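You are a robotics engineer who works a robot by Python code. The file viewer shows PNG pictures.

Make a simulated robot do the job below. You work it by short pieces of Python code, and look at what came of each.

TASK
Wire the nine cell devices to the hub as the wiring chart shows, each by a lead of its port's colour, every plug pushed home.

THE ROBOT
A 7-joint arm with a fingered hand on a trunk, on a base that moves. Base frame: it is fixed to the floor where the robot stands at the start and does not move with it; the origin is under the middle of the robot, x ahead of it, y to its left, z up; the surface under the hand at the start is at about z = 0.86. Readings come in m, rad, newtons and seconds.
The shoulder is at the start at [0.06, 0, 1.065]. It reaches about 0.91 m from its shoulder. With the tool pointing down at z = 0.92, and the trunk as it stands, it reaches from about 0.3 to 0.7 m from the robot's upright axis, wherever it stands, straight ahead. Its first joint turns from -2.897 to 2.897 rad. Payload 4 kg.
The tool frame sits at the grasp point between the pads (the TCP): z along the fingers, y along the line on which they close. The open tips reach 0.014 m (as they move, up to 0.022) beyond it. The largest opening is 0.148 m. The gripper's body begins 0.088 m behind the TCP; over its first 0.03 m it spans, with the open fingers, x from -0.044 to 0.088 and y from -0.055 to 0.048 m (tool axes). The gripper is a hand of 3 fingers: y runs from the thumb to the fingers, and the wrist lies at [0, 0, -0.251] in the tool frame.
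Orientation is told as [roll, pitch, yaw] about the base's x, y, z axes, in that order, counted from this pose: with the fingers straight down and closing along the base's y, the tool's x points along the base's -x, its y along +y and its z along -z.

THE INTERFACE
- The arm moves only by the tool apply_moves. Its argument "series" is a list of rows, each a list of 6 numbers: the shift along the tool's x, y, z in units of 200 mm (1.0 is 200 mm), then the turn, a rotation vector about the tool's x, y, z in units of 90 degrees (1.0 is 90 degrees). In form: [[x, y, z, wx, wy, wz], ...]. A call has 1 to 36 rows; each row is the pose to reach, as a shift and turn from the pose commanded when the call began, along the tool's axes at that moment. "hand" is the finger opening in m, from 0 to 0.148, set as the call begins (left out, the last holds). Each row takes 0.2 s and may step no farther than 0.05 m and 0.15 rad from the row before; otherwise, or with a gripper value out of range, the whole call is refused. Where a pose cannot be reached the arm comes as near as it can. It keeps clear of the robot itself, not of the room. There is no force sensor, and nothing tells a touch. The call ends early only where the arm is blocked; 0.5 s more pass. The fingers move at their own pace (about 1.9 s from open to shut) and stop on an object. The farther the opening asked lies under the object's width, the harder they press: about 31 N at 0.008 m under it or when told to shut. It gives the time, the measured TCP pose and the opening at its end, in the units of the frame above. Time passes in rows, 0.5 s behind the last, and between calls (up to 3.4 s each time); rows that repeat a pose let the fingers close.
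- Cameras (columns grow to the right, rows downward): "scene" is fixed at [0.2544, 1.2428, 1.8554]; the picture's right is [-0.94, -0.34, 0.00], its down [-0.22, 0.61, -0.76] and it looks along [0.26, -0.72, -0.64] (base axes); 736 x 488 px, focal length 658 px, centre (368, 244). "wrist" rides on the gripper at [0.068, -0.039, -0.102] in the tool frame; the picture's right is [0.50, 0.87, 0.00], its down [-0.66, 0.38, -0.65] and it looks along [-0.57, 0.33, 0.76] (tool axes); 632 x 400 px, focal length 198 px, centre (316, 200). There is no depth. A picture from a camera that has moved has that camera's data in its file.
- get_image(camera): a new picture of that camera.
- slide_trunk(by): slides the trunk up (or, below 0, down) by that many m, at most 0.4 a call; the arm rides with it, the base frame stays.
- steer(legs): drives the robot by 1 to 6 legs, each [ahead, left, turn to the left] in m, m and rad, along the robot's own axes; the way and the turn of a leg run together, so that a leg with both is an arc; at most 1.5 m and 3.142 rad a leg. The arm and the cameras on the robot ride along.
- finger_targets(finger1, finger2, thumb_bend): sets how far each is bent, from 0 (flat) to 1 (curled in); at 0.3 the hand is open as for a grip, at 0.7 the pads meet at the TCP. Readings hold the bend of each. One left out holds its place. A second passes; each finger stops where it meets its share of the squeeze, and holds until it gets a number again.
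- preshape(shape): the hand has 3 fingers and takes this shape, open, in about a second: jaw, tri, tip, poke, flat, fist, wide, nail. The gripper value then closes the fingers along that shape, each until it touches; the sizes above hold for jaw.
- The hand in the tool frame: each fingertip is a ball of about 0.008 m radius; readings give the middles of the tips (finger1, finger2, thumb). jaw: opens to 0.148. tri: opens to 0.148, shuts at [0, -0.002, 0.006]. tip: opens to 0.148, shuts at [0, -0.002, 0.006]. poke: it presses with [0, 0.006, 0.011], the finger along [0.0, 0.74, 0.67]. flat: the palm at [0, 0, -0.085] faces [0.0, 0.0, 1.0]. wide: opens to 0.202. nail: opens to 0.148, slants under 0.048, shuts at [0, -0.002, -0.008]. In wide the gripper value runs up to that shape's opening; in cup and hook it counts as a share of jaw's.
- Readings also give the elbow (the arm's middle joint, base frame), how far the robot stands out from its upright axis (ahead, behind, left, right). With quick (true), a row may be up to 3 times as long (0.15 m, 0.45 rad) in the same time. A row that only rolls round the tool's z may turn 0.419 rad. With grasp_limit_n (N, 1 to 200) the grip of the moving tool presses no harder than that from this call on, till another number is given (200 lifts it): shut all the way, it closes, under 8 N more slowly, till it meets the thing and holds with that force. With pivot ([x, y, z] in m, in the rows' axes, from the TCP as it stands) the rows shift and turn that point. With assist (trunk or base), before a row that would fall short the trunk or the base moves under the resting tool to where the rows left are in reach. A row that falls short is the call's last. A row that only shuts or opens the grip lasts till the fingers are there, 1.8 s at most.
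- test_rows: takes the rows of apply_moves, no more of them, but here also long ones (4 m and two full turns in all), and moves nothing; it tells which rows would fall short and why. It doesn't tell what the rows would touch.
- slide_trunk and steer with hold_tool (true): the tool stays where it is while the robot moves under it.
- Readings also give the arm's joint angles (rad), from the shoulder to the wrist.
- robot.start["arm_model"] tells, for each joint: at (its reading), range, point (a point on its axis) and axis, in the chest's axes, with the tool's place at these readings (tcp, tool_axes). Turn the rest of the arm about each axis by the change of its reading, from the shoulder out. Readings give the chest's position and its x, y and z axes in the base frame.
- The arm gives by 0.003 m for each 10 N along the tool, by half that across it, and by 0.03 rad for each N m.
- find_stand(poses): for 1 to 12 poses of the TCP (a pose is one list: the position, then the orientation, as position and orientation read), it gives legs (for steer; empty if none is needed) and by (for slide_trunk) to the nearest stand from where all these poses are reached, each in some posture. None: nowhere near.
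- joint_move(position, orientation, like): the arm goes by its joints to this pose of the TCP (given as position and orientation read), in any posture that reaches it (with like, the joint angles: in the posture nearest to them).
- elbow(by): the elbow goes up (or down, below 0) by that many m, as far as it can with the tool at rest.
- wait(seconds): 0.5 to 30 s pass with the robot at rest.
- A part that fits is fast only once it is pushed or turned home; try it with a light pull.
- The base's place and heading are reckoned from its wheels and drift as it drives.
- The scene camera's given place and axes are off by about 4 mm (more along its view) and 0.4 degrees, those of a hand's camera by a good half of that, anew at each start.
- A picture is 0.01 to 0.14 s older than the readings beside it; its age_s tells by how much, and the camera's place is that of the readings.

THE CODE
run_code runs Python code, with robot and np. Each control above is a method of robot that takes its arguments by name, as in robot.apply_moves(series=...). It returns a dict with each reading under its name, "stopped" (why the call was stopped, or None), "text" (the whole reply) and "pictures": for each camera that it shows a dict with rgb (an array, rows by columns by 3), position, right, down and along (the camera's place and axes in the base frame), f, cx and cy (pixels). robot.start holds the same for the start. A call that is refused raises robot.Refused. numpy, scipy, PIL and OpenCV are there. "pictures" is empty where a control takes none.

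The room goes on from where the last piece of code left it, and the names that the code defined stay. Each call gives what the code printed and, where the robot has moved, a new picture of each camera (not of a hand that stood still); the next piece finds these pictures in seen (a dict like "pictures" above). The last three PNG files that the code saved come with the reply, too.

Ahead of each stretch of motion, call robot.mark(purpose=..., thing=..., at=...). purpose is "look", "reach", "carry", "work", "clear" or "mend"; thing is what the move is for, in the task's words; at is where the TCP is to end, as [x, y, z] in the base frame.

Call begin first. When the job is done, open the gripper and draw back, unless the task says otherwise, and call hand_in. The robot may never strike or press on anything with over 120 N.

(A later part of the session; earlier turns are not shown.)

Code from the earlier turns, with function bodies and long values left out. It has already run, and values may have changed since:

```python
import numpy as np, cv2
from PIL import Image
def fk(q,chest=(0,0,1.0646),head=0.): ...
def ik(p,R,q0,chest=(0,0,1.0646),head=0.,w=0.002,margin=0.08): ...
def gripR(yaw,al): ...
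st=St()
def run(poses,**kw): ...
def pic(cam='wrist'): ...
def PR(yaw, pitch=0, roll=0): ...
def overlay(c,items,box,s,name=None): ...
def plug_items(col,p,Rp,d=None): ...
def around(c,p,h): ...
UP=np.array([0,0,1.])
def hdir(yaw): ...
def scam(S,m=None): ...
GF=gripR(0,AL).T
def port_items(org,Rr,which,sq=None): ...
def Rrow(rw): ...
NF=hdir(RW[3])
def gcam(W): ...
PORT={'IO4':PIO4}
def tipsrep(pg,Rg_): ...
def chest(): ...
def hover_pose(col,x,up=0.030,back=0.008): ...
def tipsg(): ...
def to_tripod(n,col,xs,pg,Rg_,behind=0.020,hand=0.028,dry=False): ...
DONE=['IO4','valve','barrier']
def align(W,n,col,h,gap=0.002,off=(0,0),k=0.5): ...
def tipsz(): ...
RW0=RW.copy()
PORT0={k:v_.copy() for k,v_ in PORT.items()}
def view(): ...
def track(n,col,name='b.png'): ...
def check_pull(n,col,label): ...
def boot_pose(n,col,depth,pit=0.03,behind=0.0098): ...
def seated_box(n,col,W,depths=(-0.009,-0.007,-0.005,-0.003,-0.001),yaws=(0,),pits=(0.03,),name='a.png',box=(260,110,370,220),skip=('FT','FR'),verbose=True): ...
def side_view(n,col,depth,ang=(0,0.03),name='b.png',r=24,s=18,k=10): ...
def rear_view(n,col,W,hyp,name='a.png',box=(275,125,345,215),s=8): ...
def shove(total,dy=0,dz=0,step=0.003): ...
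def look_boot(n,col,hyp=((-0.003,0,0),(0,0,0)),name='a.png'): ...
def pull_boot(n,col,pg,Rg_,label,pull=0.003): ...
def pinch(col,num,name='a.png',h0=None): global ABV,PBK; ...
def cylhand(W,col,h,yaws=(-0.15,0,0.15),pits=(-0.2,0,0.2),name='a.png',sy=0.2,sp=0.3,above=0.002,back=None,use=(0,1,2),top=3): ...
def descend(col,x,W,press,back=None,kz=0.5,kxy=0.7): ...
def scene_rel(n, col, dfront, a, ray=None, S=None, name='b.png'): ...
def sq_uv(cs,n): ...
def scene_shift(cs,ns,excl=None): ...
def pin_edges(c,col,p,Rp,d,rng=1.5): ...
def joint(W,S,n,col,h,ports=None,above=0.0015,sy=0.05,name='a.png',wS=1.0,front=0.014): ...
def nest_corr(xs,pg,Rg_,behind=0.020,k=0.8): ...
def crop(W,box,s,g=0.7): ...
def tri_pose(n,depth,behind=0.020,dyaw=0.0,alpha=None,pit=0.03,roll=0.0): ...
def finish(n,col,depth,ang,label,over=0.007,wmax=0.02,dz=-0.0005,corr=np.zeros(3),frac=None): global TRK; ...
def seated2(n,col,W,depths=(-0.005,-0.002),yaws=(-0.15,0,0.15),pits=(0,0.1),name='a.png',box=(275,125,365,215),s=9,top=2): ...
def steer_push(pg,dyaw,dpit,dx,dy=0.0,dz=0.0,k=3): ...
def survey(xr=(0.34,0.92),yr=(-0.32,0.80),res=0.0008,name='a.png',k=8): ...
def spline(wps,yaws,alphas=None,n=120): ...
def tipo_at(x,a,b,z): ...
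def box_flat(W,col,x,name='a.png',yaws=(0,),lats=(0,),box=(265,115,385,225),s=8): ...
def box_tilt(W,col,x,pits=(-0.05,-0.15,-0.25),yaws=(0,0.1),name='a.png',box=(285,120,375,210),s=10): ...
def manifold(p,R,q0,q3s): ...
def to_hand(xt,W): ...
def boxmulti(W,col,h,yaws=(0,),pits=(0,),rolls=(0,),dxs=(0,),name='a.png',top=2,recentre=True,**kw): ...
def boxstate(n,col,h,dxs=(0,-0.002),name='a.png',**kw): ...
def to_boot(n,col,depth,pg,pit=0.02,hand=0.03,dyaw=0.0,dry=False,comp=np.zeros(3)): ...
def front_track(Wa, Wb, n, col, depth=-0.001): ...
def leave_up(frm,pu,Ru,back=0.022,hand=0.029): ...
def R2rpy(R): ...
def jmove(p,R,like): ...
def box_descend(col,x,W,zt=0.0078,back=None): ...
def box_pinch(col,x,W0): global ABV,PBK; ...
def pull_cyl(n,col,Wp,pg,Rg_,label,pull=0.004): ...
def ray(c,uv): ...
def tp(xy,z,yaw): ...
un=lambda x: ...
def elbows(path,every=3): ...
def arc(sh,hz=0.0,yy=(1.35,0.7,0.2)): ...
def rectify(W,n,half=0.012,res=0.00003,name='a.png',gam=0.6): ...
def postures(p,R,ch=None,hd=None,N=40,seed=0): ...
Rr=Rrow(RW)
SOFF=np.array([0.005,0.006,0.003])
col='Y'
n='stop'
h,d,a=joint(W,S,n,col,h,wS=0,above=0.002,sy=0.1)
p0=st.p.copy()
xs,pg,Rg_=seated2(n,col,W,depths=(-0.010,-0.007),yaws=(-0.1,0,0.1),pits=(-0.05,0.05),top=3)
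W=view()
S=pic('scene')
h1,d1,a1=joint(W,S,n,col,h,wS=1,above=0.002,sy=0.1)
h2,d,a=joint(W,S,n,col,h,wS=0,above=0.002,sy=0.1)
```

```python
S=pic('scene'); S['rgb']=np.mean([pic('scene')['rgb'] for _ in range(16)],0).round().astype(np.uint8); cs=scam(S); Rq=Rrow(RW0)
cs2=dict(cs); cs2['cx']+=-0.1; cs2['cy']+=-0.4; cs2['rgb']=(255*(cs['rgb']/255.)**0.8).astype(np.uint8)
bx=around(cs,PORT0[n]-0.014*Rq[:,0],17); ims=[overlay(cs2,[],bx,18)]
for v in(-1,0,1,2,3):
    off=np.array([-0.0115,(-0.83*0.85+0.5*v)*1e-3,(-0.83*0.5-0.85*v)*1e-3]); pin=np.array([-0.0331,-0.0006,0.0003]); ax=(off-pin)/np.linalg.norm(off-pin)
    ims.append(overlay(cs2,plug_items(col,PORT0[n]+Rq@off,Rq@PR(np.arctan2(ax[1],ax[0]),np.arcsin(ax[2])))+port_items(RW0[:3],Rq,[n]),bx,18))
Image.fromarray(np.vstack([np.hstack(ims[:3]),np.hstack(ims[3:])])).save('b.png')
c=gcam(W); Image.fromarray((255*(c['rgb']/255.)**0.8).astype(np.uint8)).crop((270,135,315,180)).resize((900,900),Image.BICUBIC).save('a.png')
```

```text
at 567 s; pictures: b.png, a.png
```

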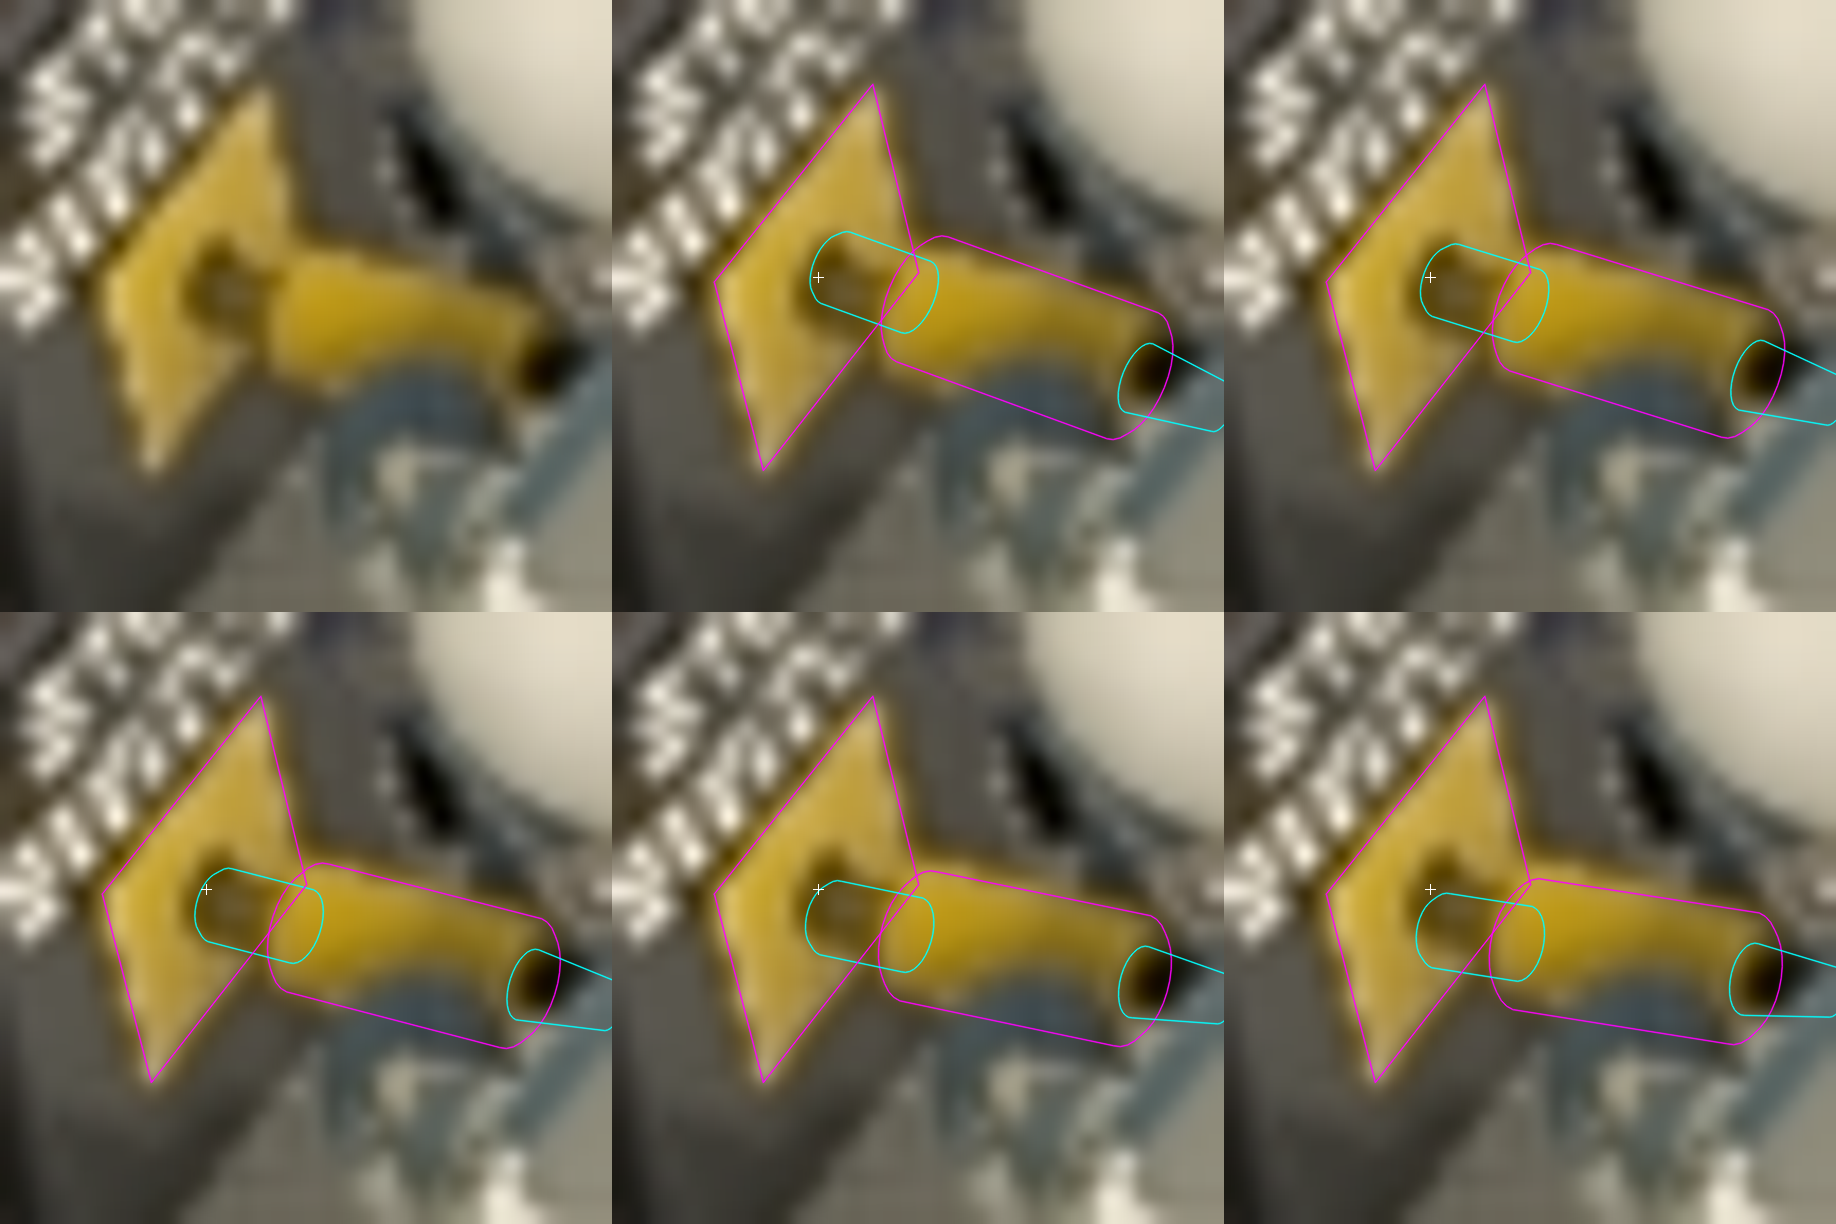

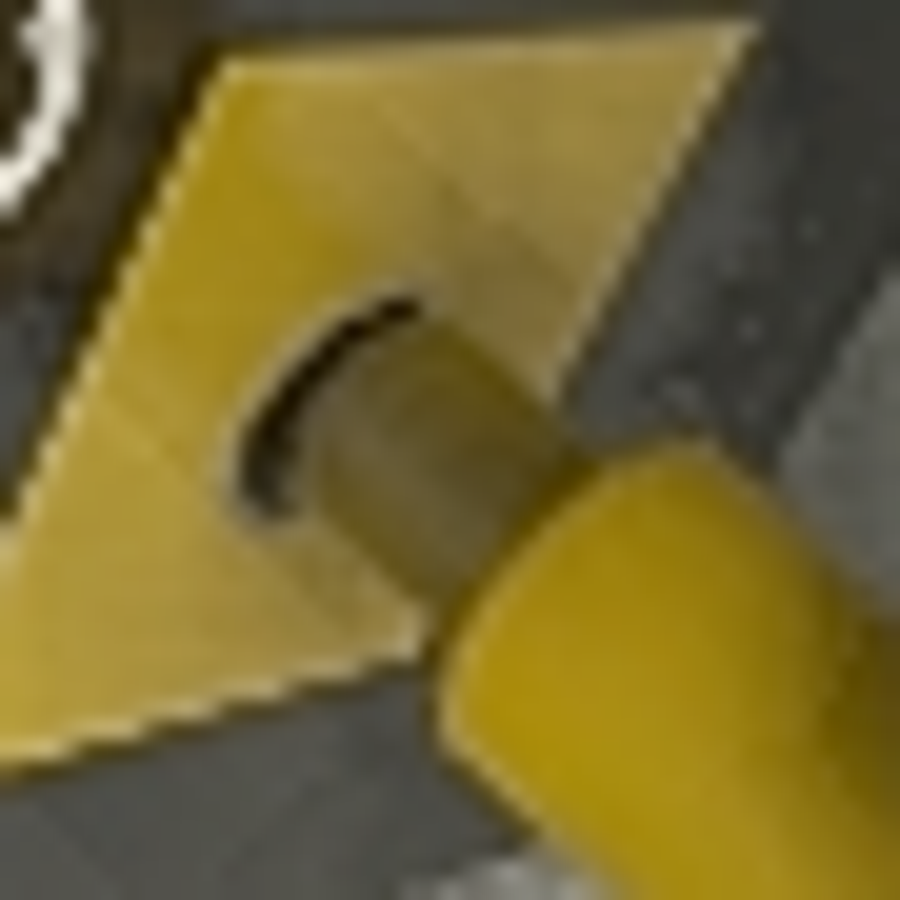

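```python
G=st.R@GF; pc=st.p+G@tipsg()[:2].mean(0)
dR=Rr@PR(-0.02,0.062)@Rr.T; pl=pc+dR@(st.p-pc)+Rr@np.array([0,0.0004,0]); Rl=dR@st.R
run([(st.p-0.004*NF,st.R),(pl-0.005*NF,Rl),(pl-0.002*NF,Rl),(pl,Rl),(pl+0.0015*NF,Rl)]); tipsz()
W=view(); xs,pg,Rg_=seated2(n,col,W,depths=(-0.010,-0.007),yaws=(-0.1,0,0.1),pits=(-0.05,0.05),top=3); tipsrep(pg,Rg_)
print('hand',(-Rg_.T@pg*1e3).round(1),'cmd',(Rr.T@(st.p-PORT[n])*1e3).round(1))
def both_views(W,n,col,xs,box=(265,130,325,190)):
    c=gcam(W); A=np.array(Image.fromarray((255*(c['rgb']/255.)**0.8).astype(np.uint8)).crop(box).resize((720,720),Image.BICUBIC))
    S=pic('scene'); S['rgb']=np.mean([pic('scene')['rgb'] for _ in range(10)],0).round().astype(np.uint8); cs=dict(scam(S)); cs['rgb']=(255*(cs['rgb']/255.)**0.8).astype(np.uint8); cs['cx']-=0.1; cs['cy']-=0.4; Rq=Rrow(RW0)
    bx=around(cs,PORT0[n]-0.014*Rq[:,0],20); B=overlay(cs,plug_items(col,PORT0[n]+Rq[:,0]*xs[0],Rq)+port_items(RW0[:3],Rq,[n]),bx,18)
    Image.fromarray(np.hstack([A,np.array(B)[:720,:720]])).save('b.png')
both_views(W,n,col,xs)
```

```text
t 568.7 rows 5 err mm [-4.   1.6 -2.3] rad [-0.003  0.003  0.   ] q [0.653, 1.091, 1.159, 1.609, 1.361, -0.82, 1.243] 
tips [[0.4, -10.3, -5.8], [-1.1, 12.4, -8.0]] above table [44.1 41.8] [0.69, 0.67, 1.0]
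stop front -9.4 yaw,pitch [-0.033  0.013] sd 0.5 [0.026 0.044] n 68 score 59.9
stop front -9.4 yaw,pitch [-0.034  0.016] sd 0.4 [0.026 0.043] n 67 score 59.2
stop front -9.4 yaw,pitch [-0.034  0.017] sd 0.4 [0.026 0.042] n 67 score 59.2
tips vs port [[-31.6, -10.1, 3.4], [-31.8, 12.6, 1.1], [-78.5, 3.0, 22.2]] [0.69, 0.67, 1.0] 0.0371
hand [-31.6   0.2   9.2] cmd [-27.3  -0.2  11.6]
at 569 s; pictures: scene, wrist, a.png, b.png
```

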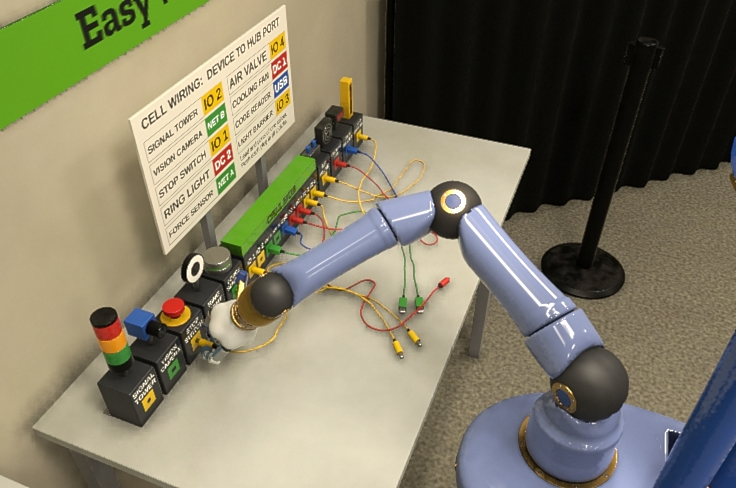

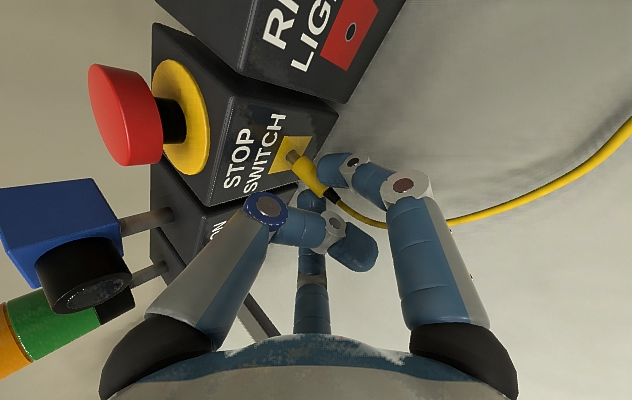

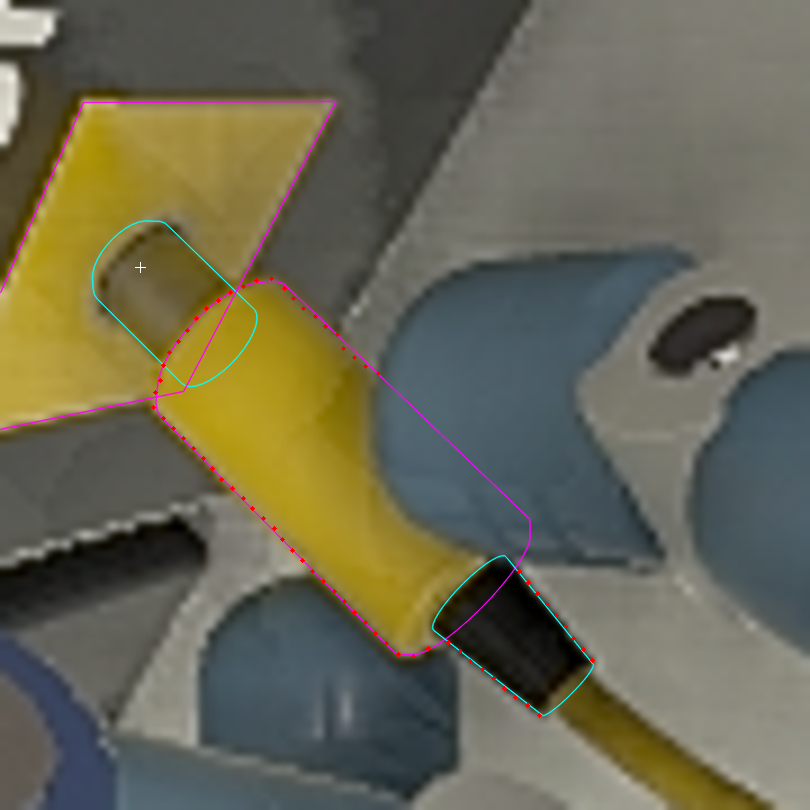

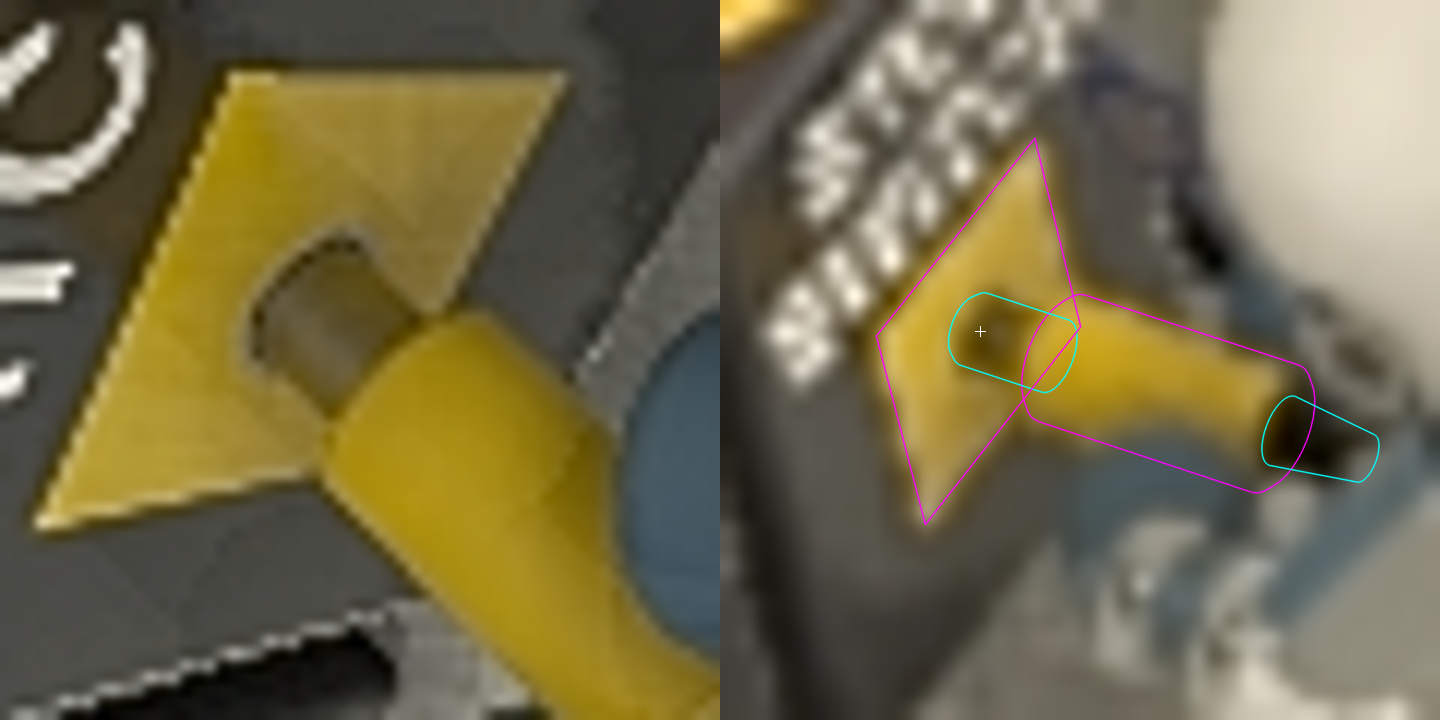

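```python
run([(st.p+Rr@np.array([v,y,z]),st.R) for v,y,z in((0.0005,-0.0009,0),(0.0025,-0.001,0),(0.0045,-0.001,0))]); tipsz()
W=view(); xs,pg,Rg_=seated2(n,col,W,depths=(-0.009,-0.006),yaws=(-0.1,0,0.1),pits=(-0.05,0.05),top=3); tipsrep(pg,Rg_)
print('hand',(-Rg_.T@pg*1e3).round(1),'cmd',(Rr.T@(st.p-PORT[n])*1e3).round(1)); both_views(W,n,col,xs)
```

```text
t 569.7 rows 3 err mm [-5.8 -0.3 -3. ] rad [-0.001  0.003  0.   ] q [0.649, 1.096, 1.157, 1.593, 1.372, -0.819, 1.225] 
tips [[-0.4, -10.8, -8.1], [-2.7, 12.9, -8.1]] above table [41.  40.9] [0.68, 0.67, 1.0]
stop front -6.5 yaw,pitch [0.014 0.036] sd 0.4 [0.029 0.049] n 68 score 56.4
stop front -6.5 yaw,pitch [0.017 0.03 ] sd 0.5 [0.03  0.051] n 66 score 55.3
stop front -6.5 yaw,pitch [0.017 0.031] sd 0.4 [0.029 0.049] n 66 score 55.3
tips vs port [[-29.0, -12.2, 1.0], [-30.0, 11.5, 0.9], [-75.1, 1.3, 22.1]] [0.68, 0.67, 1.0] 0.0371
hand [-28.2  -1.5   9.1] cmd [-22.8  -1.2  11.6]
at 570 s; pictures: scene, wrist, a.png, b.png
```

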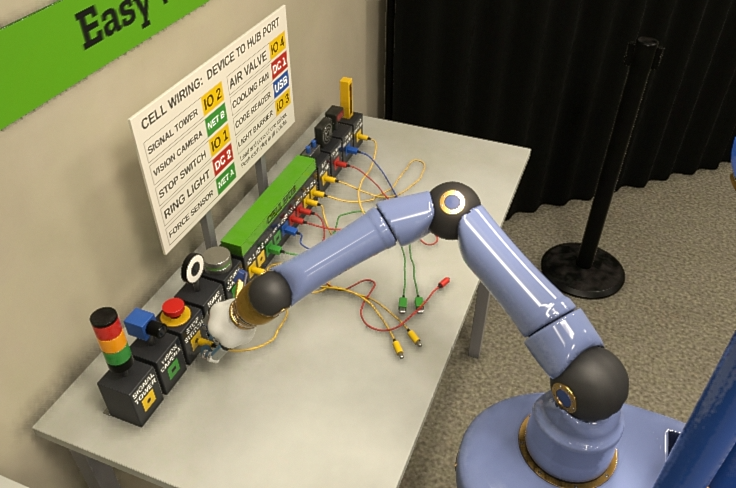

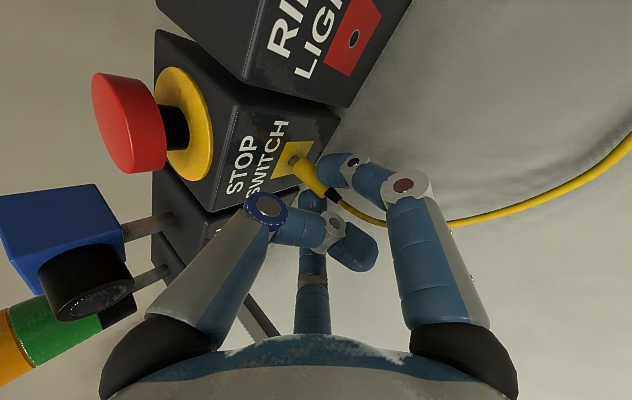

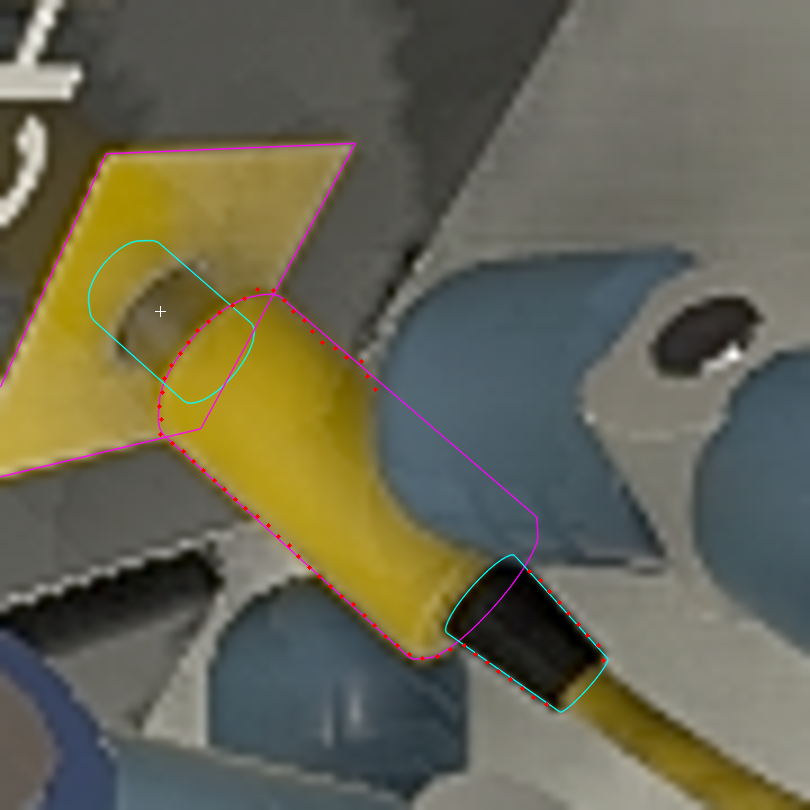

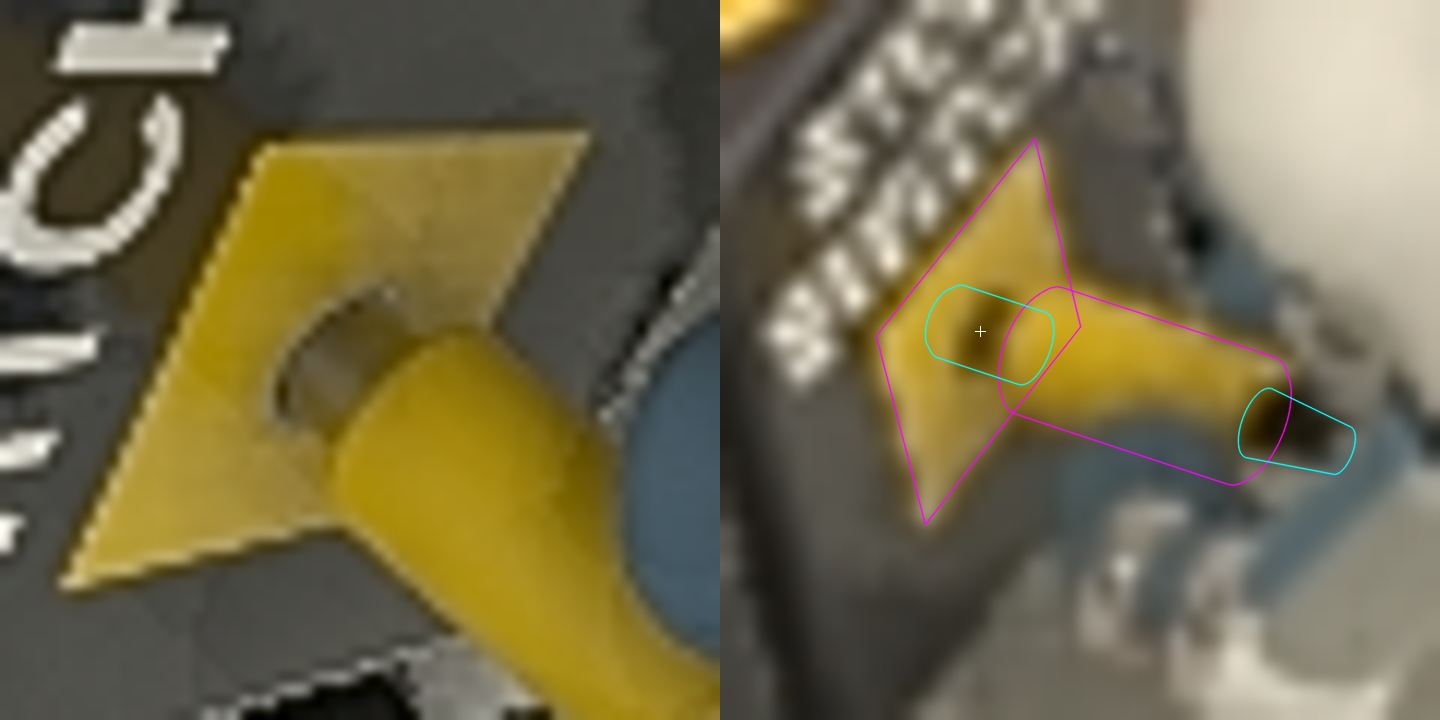

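```python
run([(st.p+Rr@np.array([0.0015,0.0002,0.0005]),st.R)])
robot.mark(purpose='work',thing='yellow plug in the stop switch: change to a three-finger grip',at=(PORT[n]-0.031*NF).tolist())
st.last=robot.finger_targets(finger1=0.635,finger2=0.635)
W=view(); xs,pg,Rg_=seated2(n,col,W,depths=(-0.007,-0.004),yaws=(-0.1,0,0.1),pits=(-0.05,0.1),top=3)
if xs[0]>-0.008 and abs(xs[1])<0.25 and xs[2]<0.25:
    to_tripod(n,col,xs,pg,Rg_)
    W=view(); xs,pg,Rg_=seated2(n,col,W,depths=(-0.007,-0.004),yaws=(-0.1,0,0.1),pits=(-0.05,0.1),top=3); tipsrep(pg,Rg_); e=nest_corr(xs,pg,Rg_)
```

```text
t 570.2 rows 1 err mm [-5.4  1.8 -3.3] rad [-0.003  0.003  0.002] q [0.646, 1.098, 1.157, 1.585, 1.375, -0.819, 1.216] 
stop front -5.8 yaw,pitch [0.004 0.031] sd 0.3 [0.023 0.039] n 85 score 69.4
stop front -5.7 yaw,pitch [-0.     0.036] sd 0.3 [0.024 0.04 ] n 83 score 69.1
stop front -5.7 yaw,pitch [-0.     0.037] sd 0.3 [0.024 0.04 ] n 83 score 68.6
every row is in reach
fingertips at the last pose, as now bent (base frame): [[0.841, 0.55, 0.89], [0.842, 0.587, 0.89], [0.794, 0.569, 0.887]]
t 573.8 rows 10 err mm [-1.4 -0.5 -2.9] rad [-0.001  0.004  0.005] q [0.778, 1.309, 1.112, 1.916, 0.173, -0.991, 1.984] 
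stop front -5.7 yaw,pitch [0.02  0.003] sd 0.8 [0.027 0.029] n 60 score 46.1
stop front -5.8 yaw,pitch [0.018 0.004] sd 0.8 [0.028 0.03 ] n 62 score 44.6
stop front -5.8 yaw,pitch [0.016 0.007] sd 0.8 [0.029 0.031] n 61 score 44.1
tips vs port [[-27.4, -19.0, -10.2], [-27.3, 18.7, -10.7], [-17.6, -0.8, 20.9]] [0.62, 0.62, 0.63] 0.0278
nest off mm [1.5 0.1 0. ]
at 574 s; pictures: scene, wrist, a.png
```

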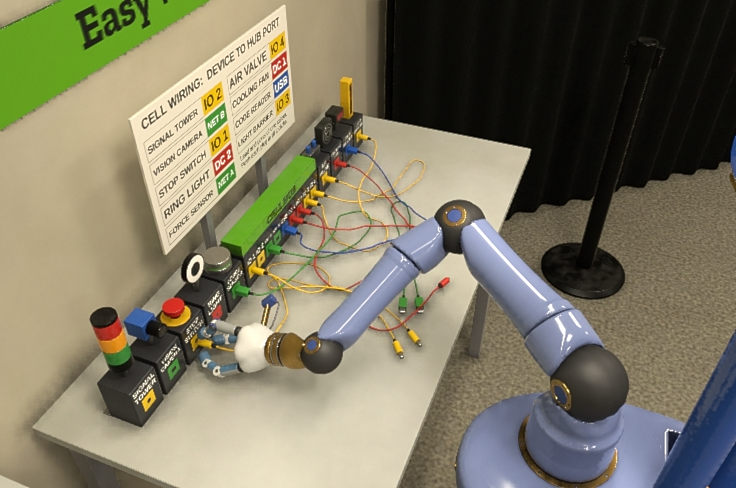

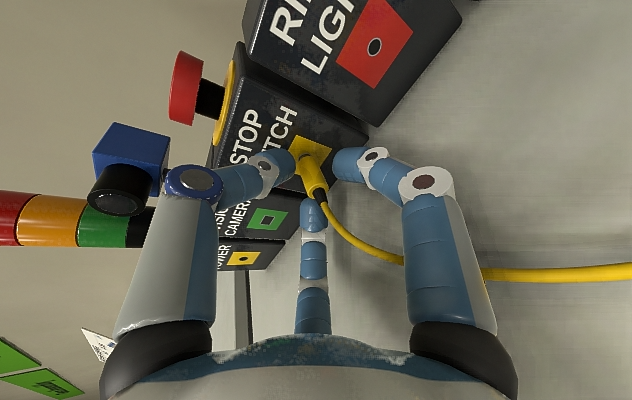

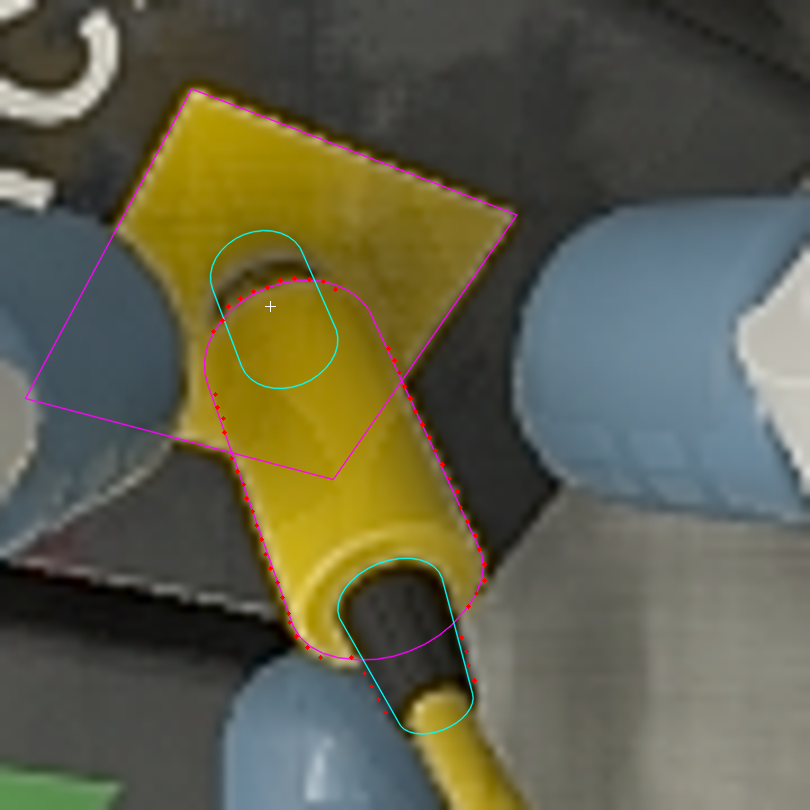

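```python
pn=st.p+Rr@e; run([(pn,st.R)]*3,hand=0.0)
robot.mark(purpose='work',thing='push the yellow plug home in the stop switch',at=(st.p+0.0135*NF).tolist())
shove(0.014)
W=view(); xs,pg,Rg_=seated2(n,col,W,depths=(-0.003,-0.001,0),yaws=(-0.05,0.05),pits=(-0.03,0.05),top=3); tipsrep(pg,Rg_)
print('hand',(-Rg_.T@pg*1e3).round(1),'lag',((-Rg_.T@pg-Rr.T@(st.p-PORT[n]))*1e3).round(1)); both_views(W,n,col,[0.0],box=(275,130,345,200))
```

```text
t 574.9 rows 3 err mm [-1.2 -0.2 -2.9] rad [-0.001  0.004  0.005] q [0.78, 1.309, 1.112, 1.922, 0.171, -0.998, 1.986] 
t 576.3 rows 5 err mm [-6.7  0.7 -3. ] rad [-0.001  0.004  0.005] q [0.763, 1.316, 1.11, 1.883, 0.178, -0.974, 1.977] 
stop front 0.8 yaw,pitch [-0.048  0.088] sd 0.7 [0.045 0.049] n 41 score 25.3
stop front 0.8 yaw,pitch [-0.054  0.093] sd 0.7 [0.043 0.046] n 41 score 24.4
stop front 0.9 yaw,pitch [-0.061  0.1  ] sd 0.6 [0.041 0.044] n 40 score 23.8
tips vs port [[-20.5, -10.7, -5.7], [-20.6, 11.3, -4.7], [-16.8, 0.3, 10.2]] [0.68, 0.69, 0.67] 0.0125
hand [-23.    0.4   2.3] lag [-7.6  0.3 -1.4]
at 576 s; pictures: scene, wrist, a.png, b.png
```

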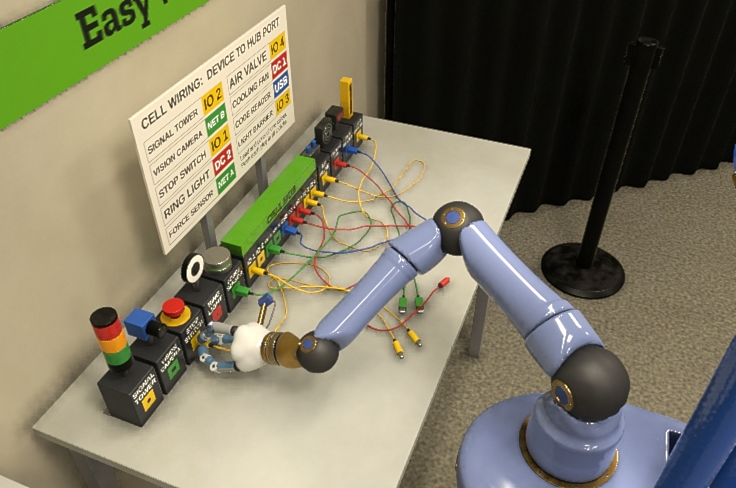

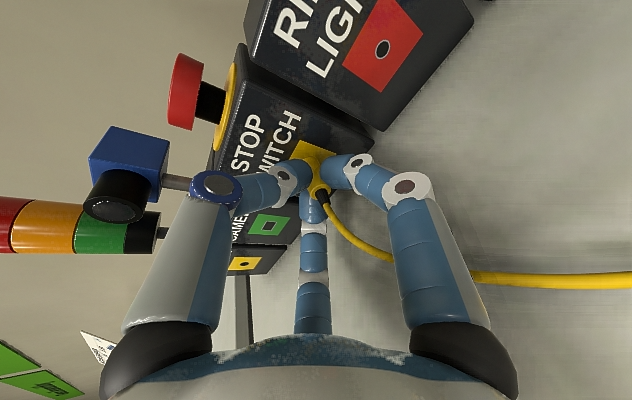

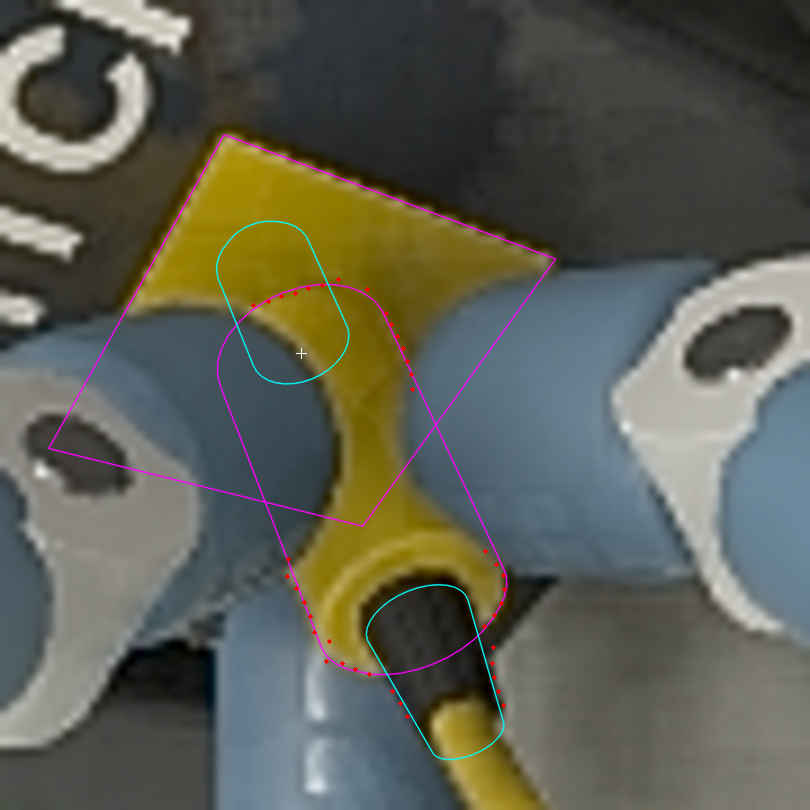

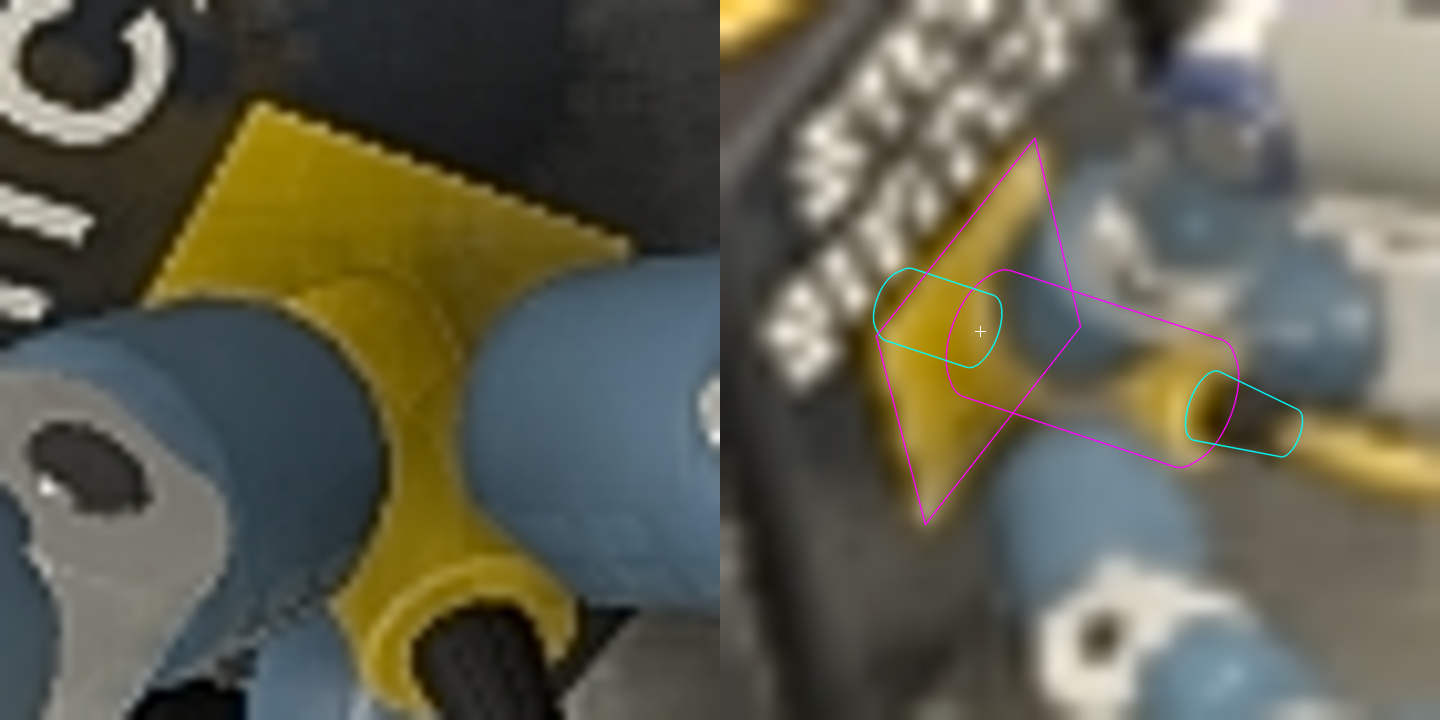

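```python
Wp=W; W,xs,pg,Rg_=pull_cyl(n,col,Wp,pg,Rg_,'the stop switch',pull=0.0032)
```

```text
t 576.9 rows 2 err mm [ 0.4  0.9 -2.4] rad [-0.001 -0.003  0.007] q [0.773, 1.318, 1.11, 1.899, 0.162, -0.984, 1.984] 
stop front 0.2 yaw,pitch [0.001 0.08 ] sd 0.7 [0.037 0.042] n 38 score 26.4
stop front 0.3 yaw,pitch [-0.002  0.082] sd 0.7 [0.038 0.042] n 37 score 26.1
stop front 0.4 yaw,pitch [-0.007  0.087] sd 0.7 [0.039 0.043] n 38 score 25.4
tips vs port [[-21.1, -10.1, -6.7], [-20.8, 9.9, -5.1], [-18.4, -0.3, 9.2]] [0.68, 0.69, 0.67] 0.0124
hand moved [-1.5 -0.6 -1. ] lag [ 1.7 -0.5 -1.7] plug vs hand (np.float64(0.0015554698372904521), np.float64(0.30242456157882797), np.float64(0.9892726075756351))
at 577 s; pictures: scene, wrist, a.png
```

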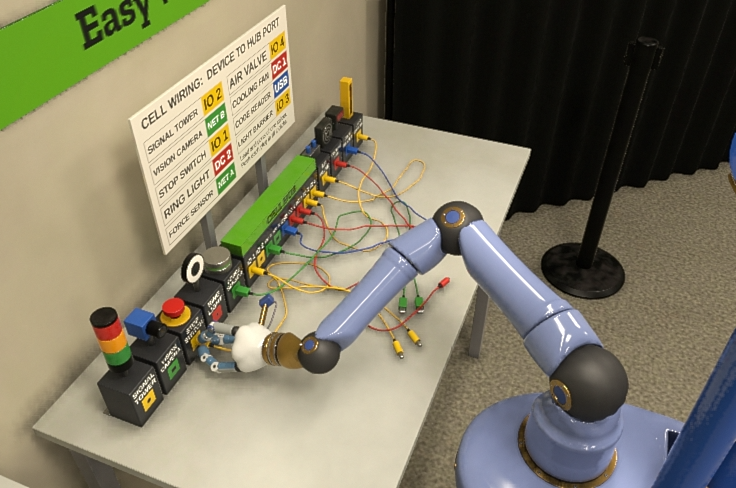

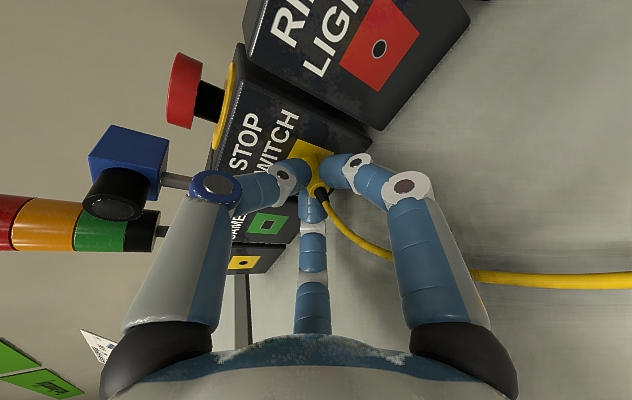

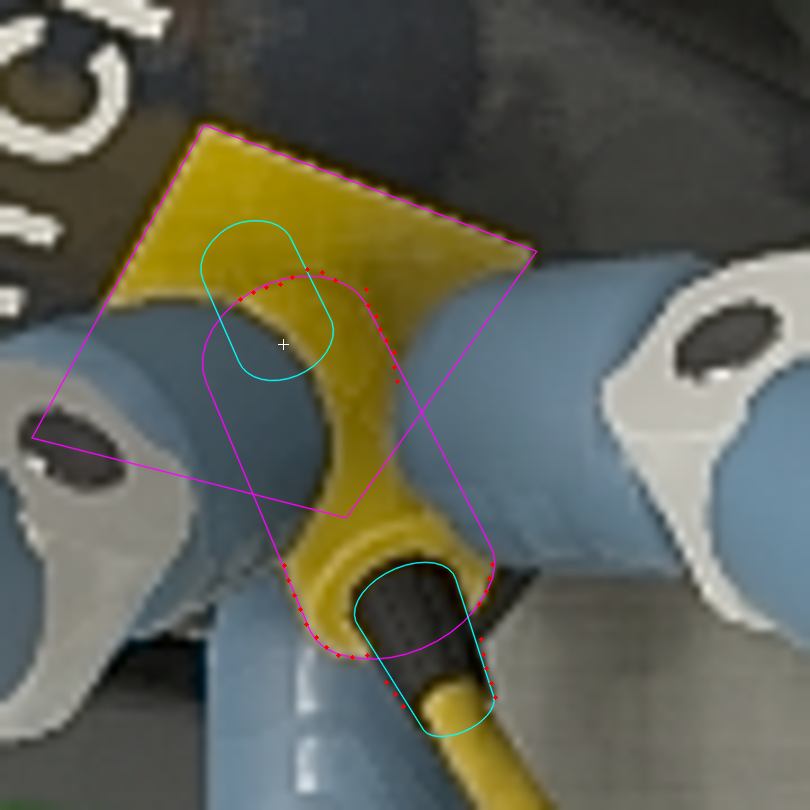

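```python
DONE.append('stop')
pu=np.array([0.71,0.52,1.02]); Ru=gripR(0.25,np.radians(48))
ok=leave_up('stop switch',pu,Ru,back=0.035,hand=0.028)
S=survey(xr=(0.38,0.90),yr=(0.05,0.75),res=0.0005,name='a.png',k=8)
side_view('stop','Y',0.0,ang=(0,0))
col='R'; n='ring'; x=np.array([0.445,0.192,4.30])+SOFF; p1,R1=hover_pose(col,x); q0=np.array(st.last['joint angles'])
for al in(20,27):
  for up in(0.07,0.10):
    for like in([0.8,0.35,0.45,2.0,-0.85,1.05,-1.1],[1.1,0.5,0.85,2.0,-1.05,1.2,-0.95]):
        pj=p1-0.03*hdir(x[2])+up*UP; Rj=gripR(x[2],np.radians(al)); qj,e=ik(pj,Rj,np.array(like),*chest())
        P=np.array([fk(q0+(qj-q0)*t,*chest())[0] for t in np.linspace(0,1,21)]); u=(pj-P[0])/np.linalg.norm(pj-P[0]); dv=P-P[0]; off=np.linalg.norm(dv-np.outer(np.clip(dv@u,0,np.linalg.norm(pj-P[0])),u),axis=1).max()
        print(al,up,qj.round(2),'zmin %.3f dip %.3f off %.2f xmax %.3f'%(P[:,2].min(),min(pj[2],P[0,2])-P[:,2].min(),off,P[:,0].max()))
```

```text
every row is in reach
fingertips at the last pose, as now bent (base frame): [[0.71, 0.509, 1.009], [0.705, 0.529, 1.01], [0.717, 0.522, 1.022]]
t 580.1 rows 9 err mm [-3.4 -1.2 -6.3] rad [-0.002 -0.001  0.   ] q [0.948, 0.363, 0.848, 2.077, 1.021, 0.105, 1.663] 
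20 0.07 [ 0.97  0.33  0.48  1.89 -0.6   1.01 -1.34] zmin 0.958 dip 0.023 off 0.04 xmax 0.705
20 0.07 [ 1.33  0.46  0.96  1.89 -0.82  1.13 -1.17] zmin 0.958 dip 0.022 off 0.05 xmax 0.705
20 0.1 [ 0.98  0.29  0.48  1.84 -0.56  1.07 -1.4 ] zmin 0.979 dip 0.032 off 0.03 xmax 0.705
20 0.1 [ 1.36  0.41  0.98  1.84 -0.76  1.18 -1.24] zmin 0.980 dip 0.030 off 0.04 xmax 0.705
27 0.07 [ 0.88  0.34  0.45  1.92 -0.74  1.03 -1.19] zmin 0.947 dip 0.033 off 0.06 xmax 0.705
27 0.07 [ 1.23  0.45  0.9   1.92 -0.92  1.16 -1.06] zmin 0.948 dip 0.032 off 0.07 xmax 0.705
27 0.1 [ 0.89  0.29  0.46  1.88 -0.69  1.09 -1.26] zmin 0.967 dip 0.043 off 0.05 xmax 0.705
27 0.1 [ 1.25  0.4   0.92  1.88 -0.86  1.21 -1.13] zmin 0.969 dip 0.041 off 0.06 xmax 0.705
at 580 s; pictures: scene, wrist, a.png, b.png
```

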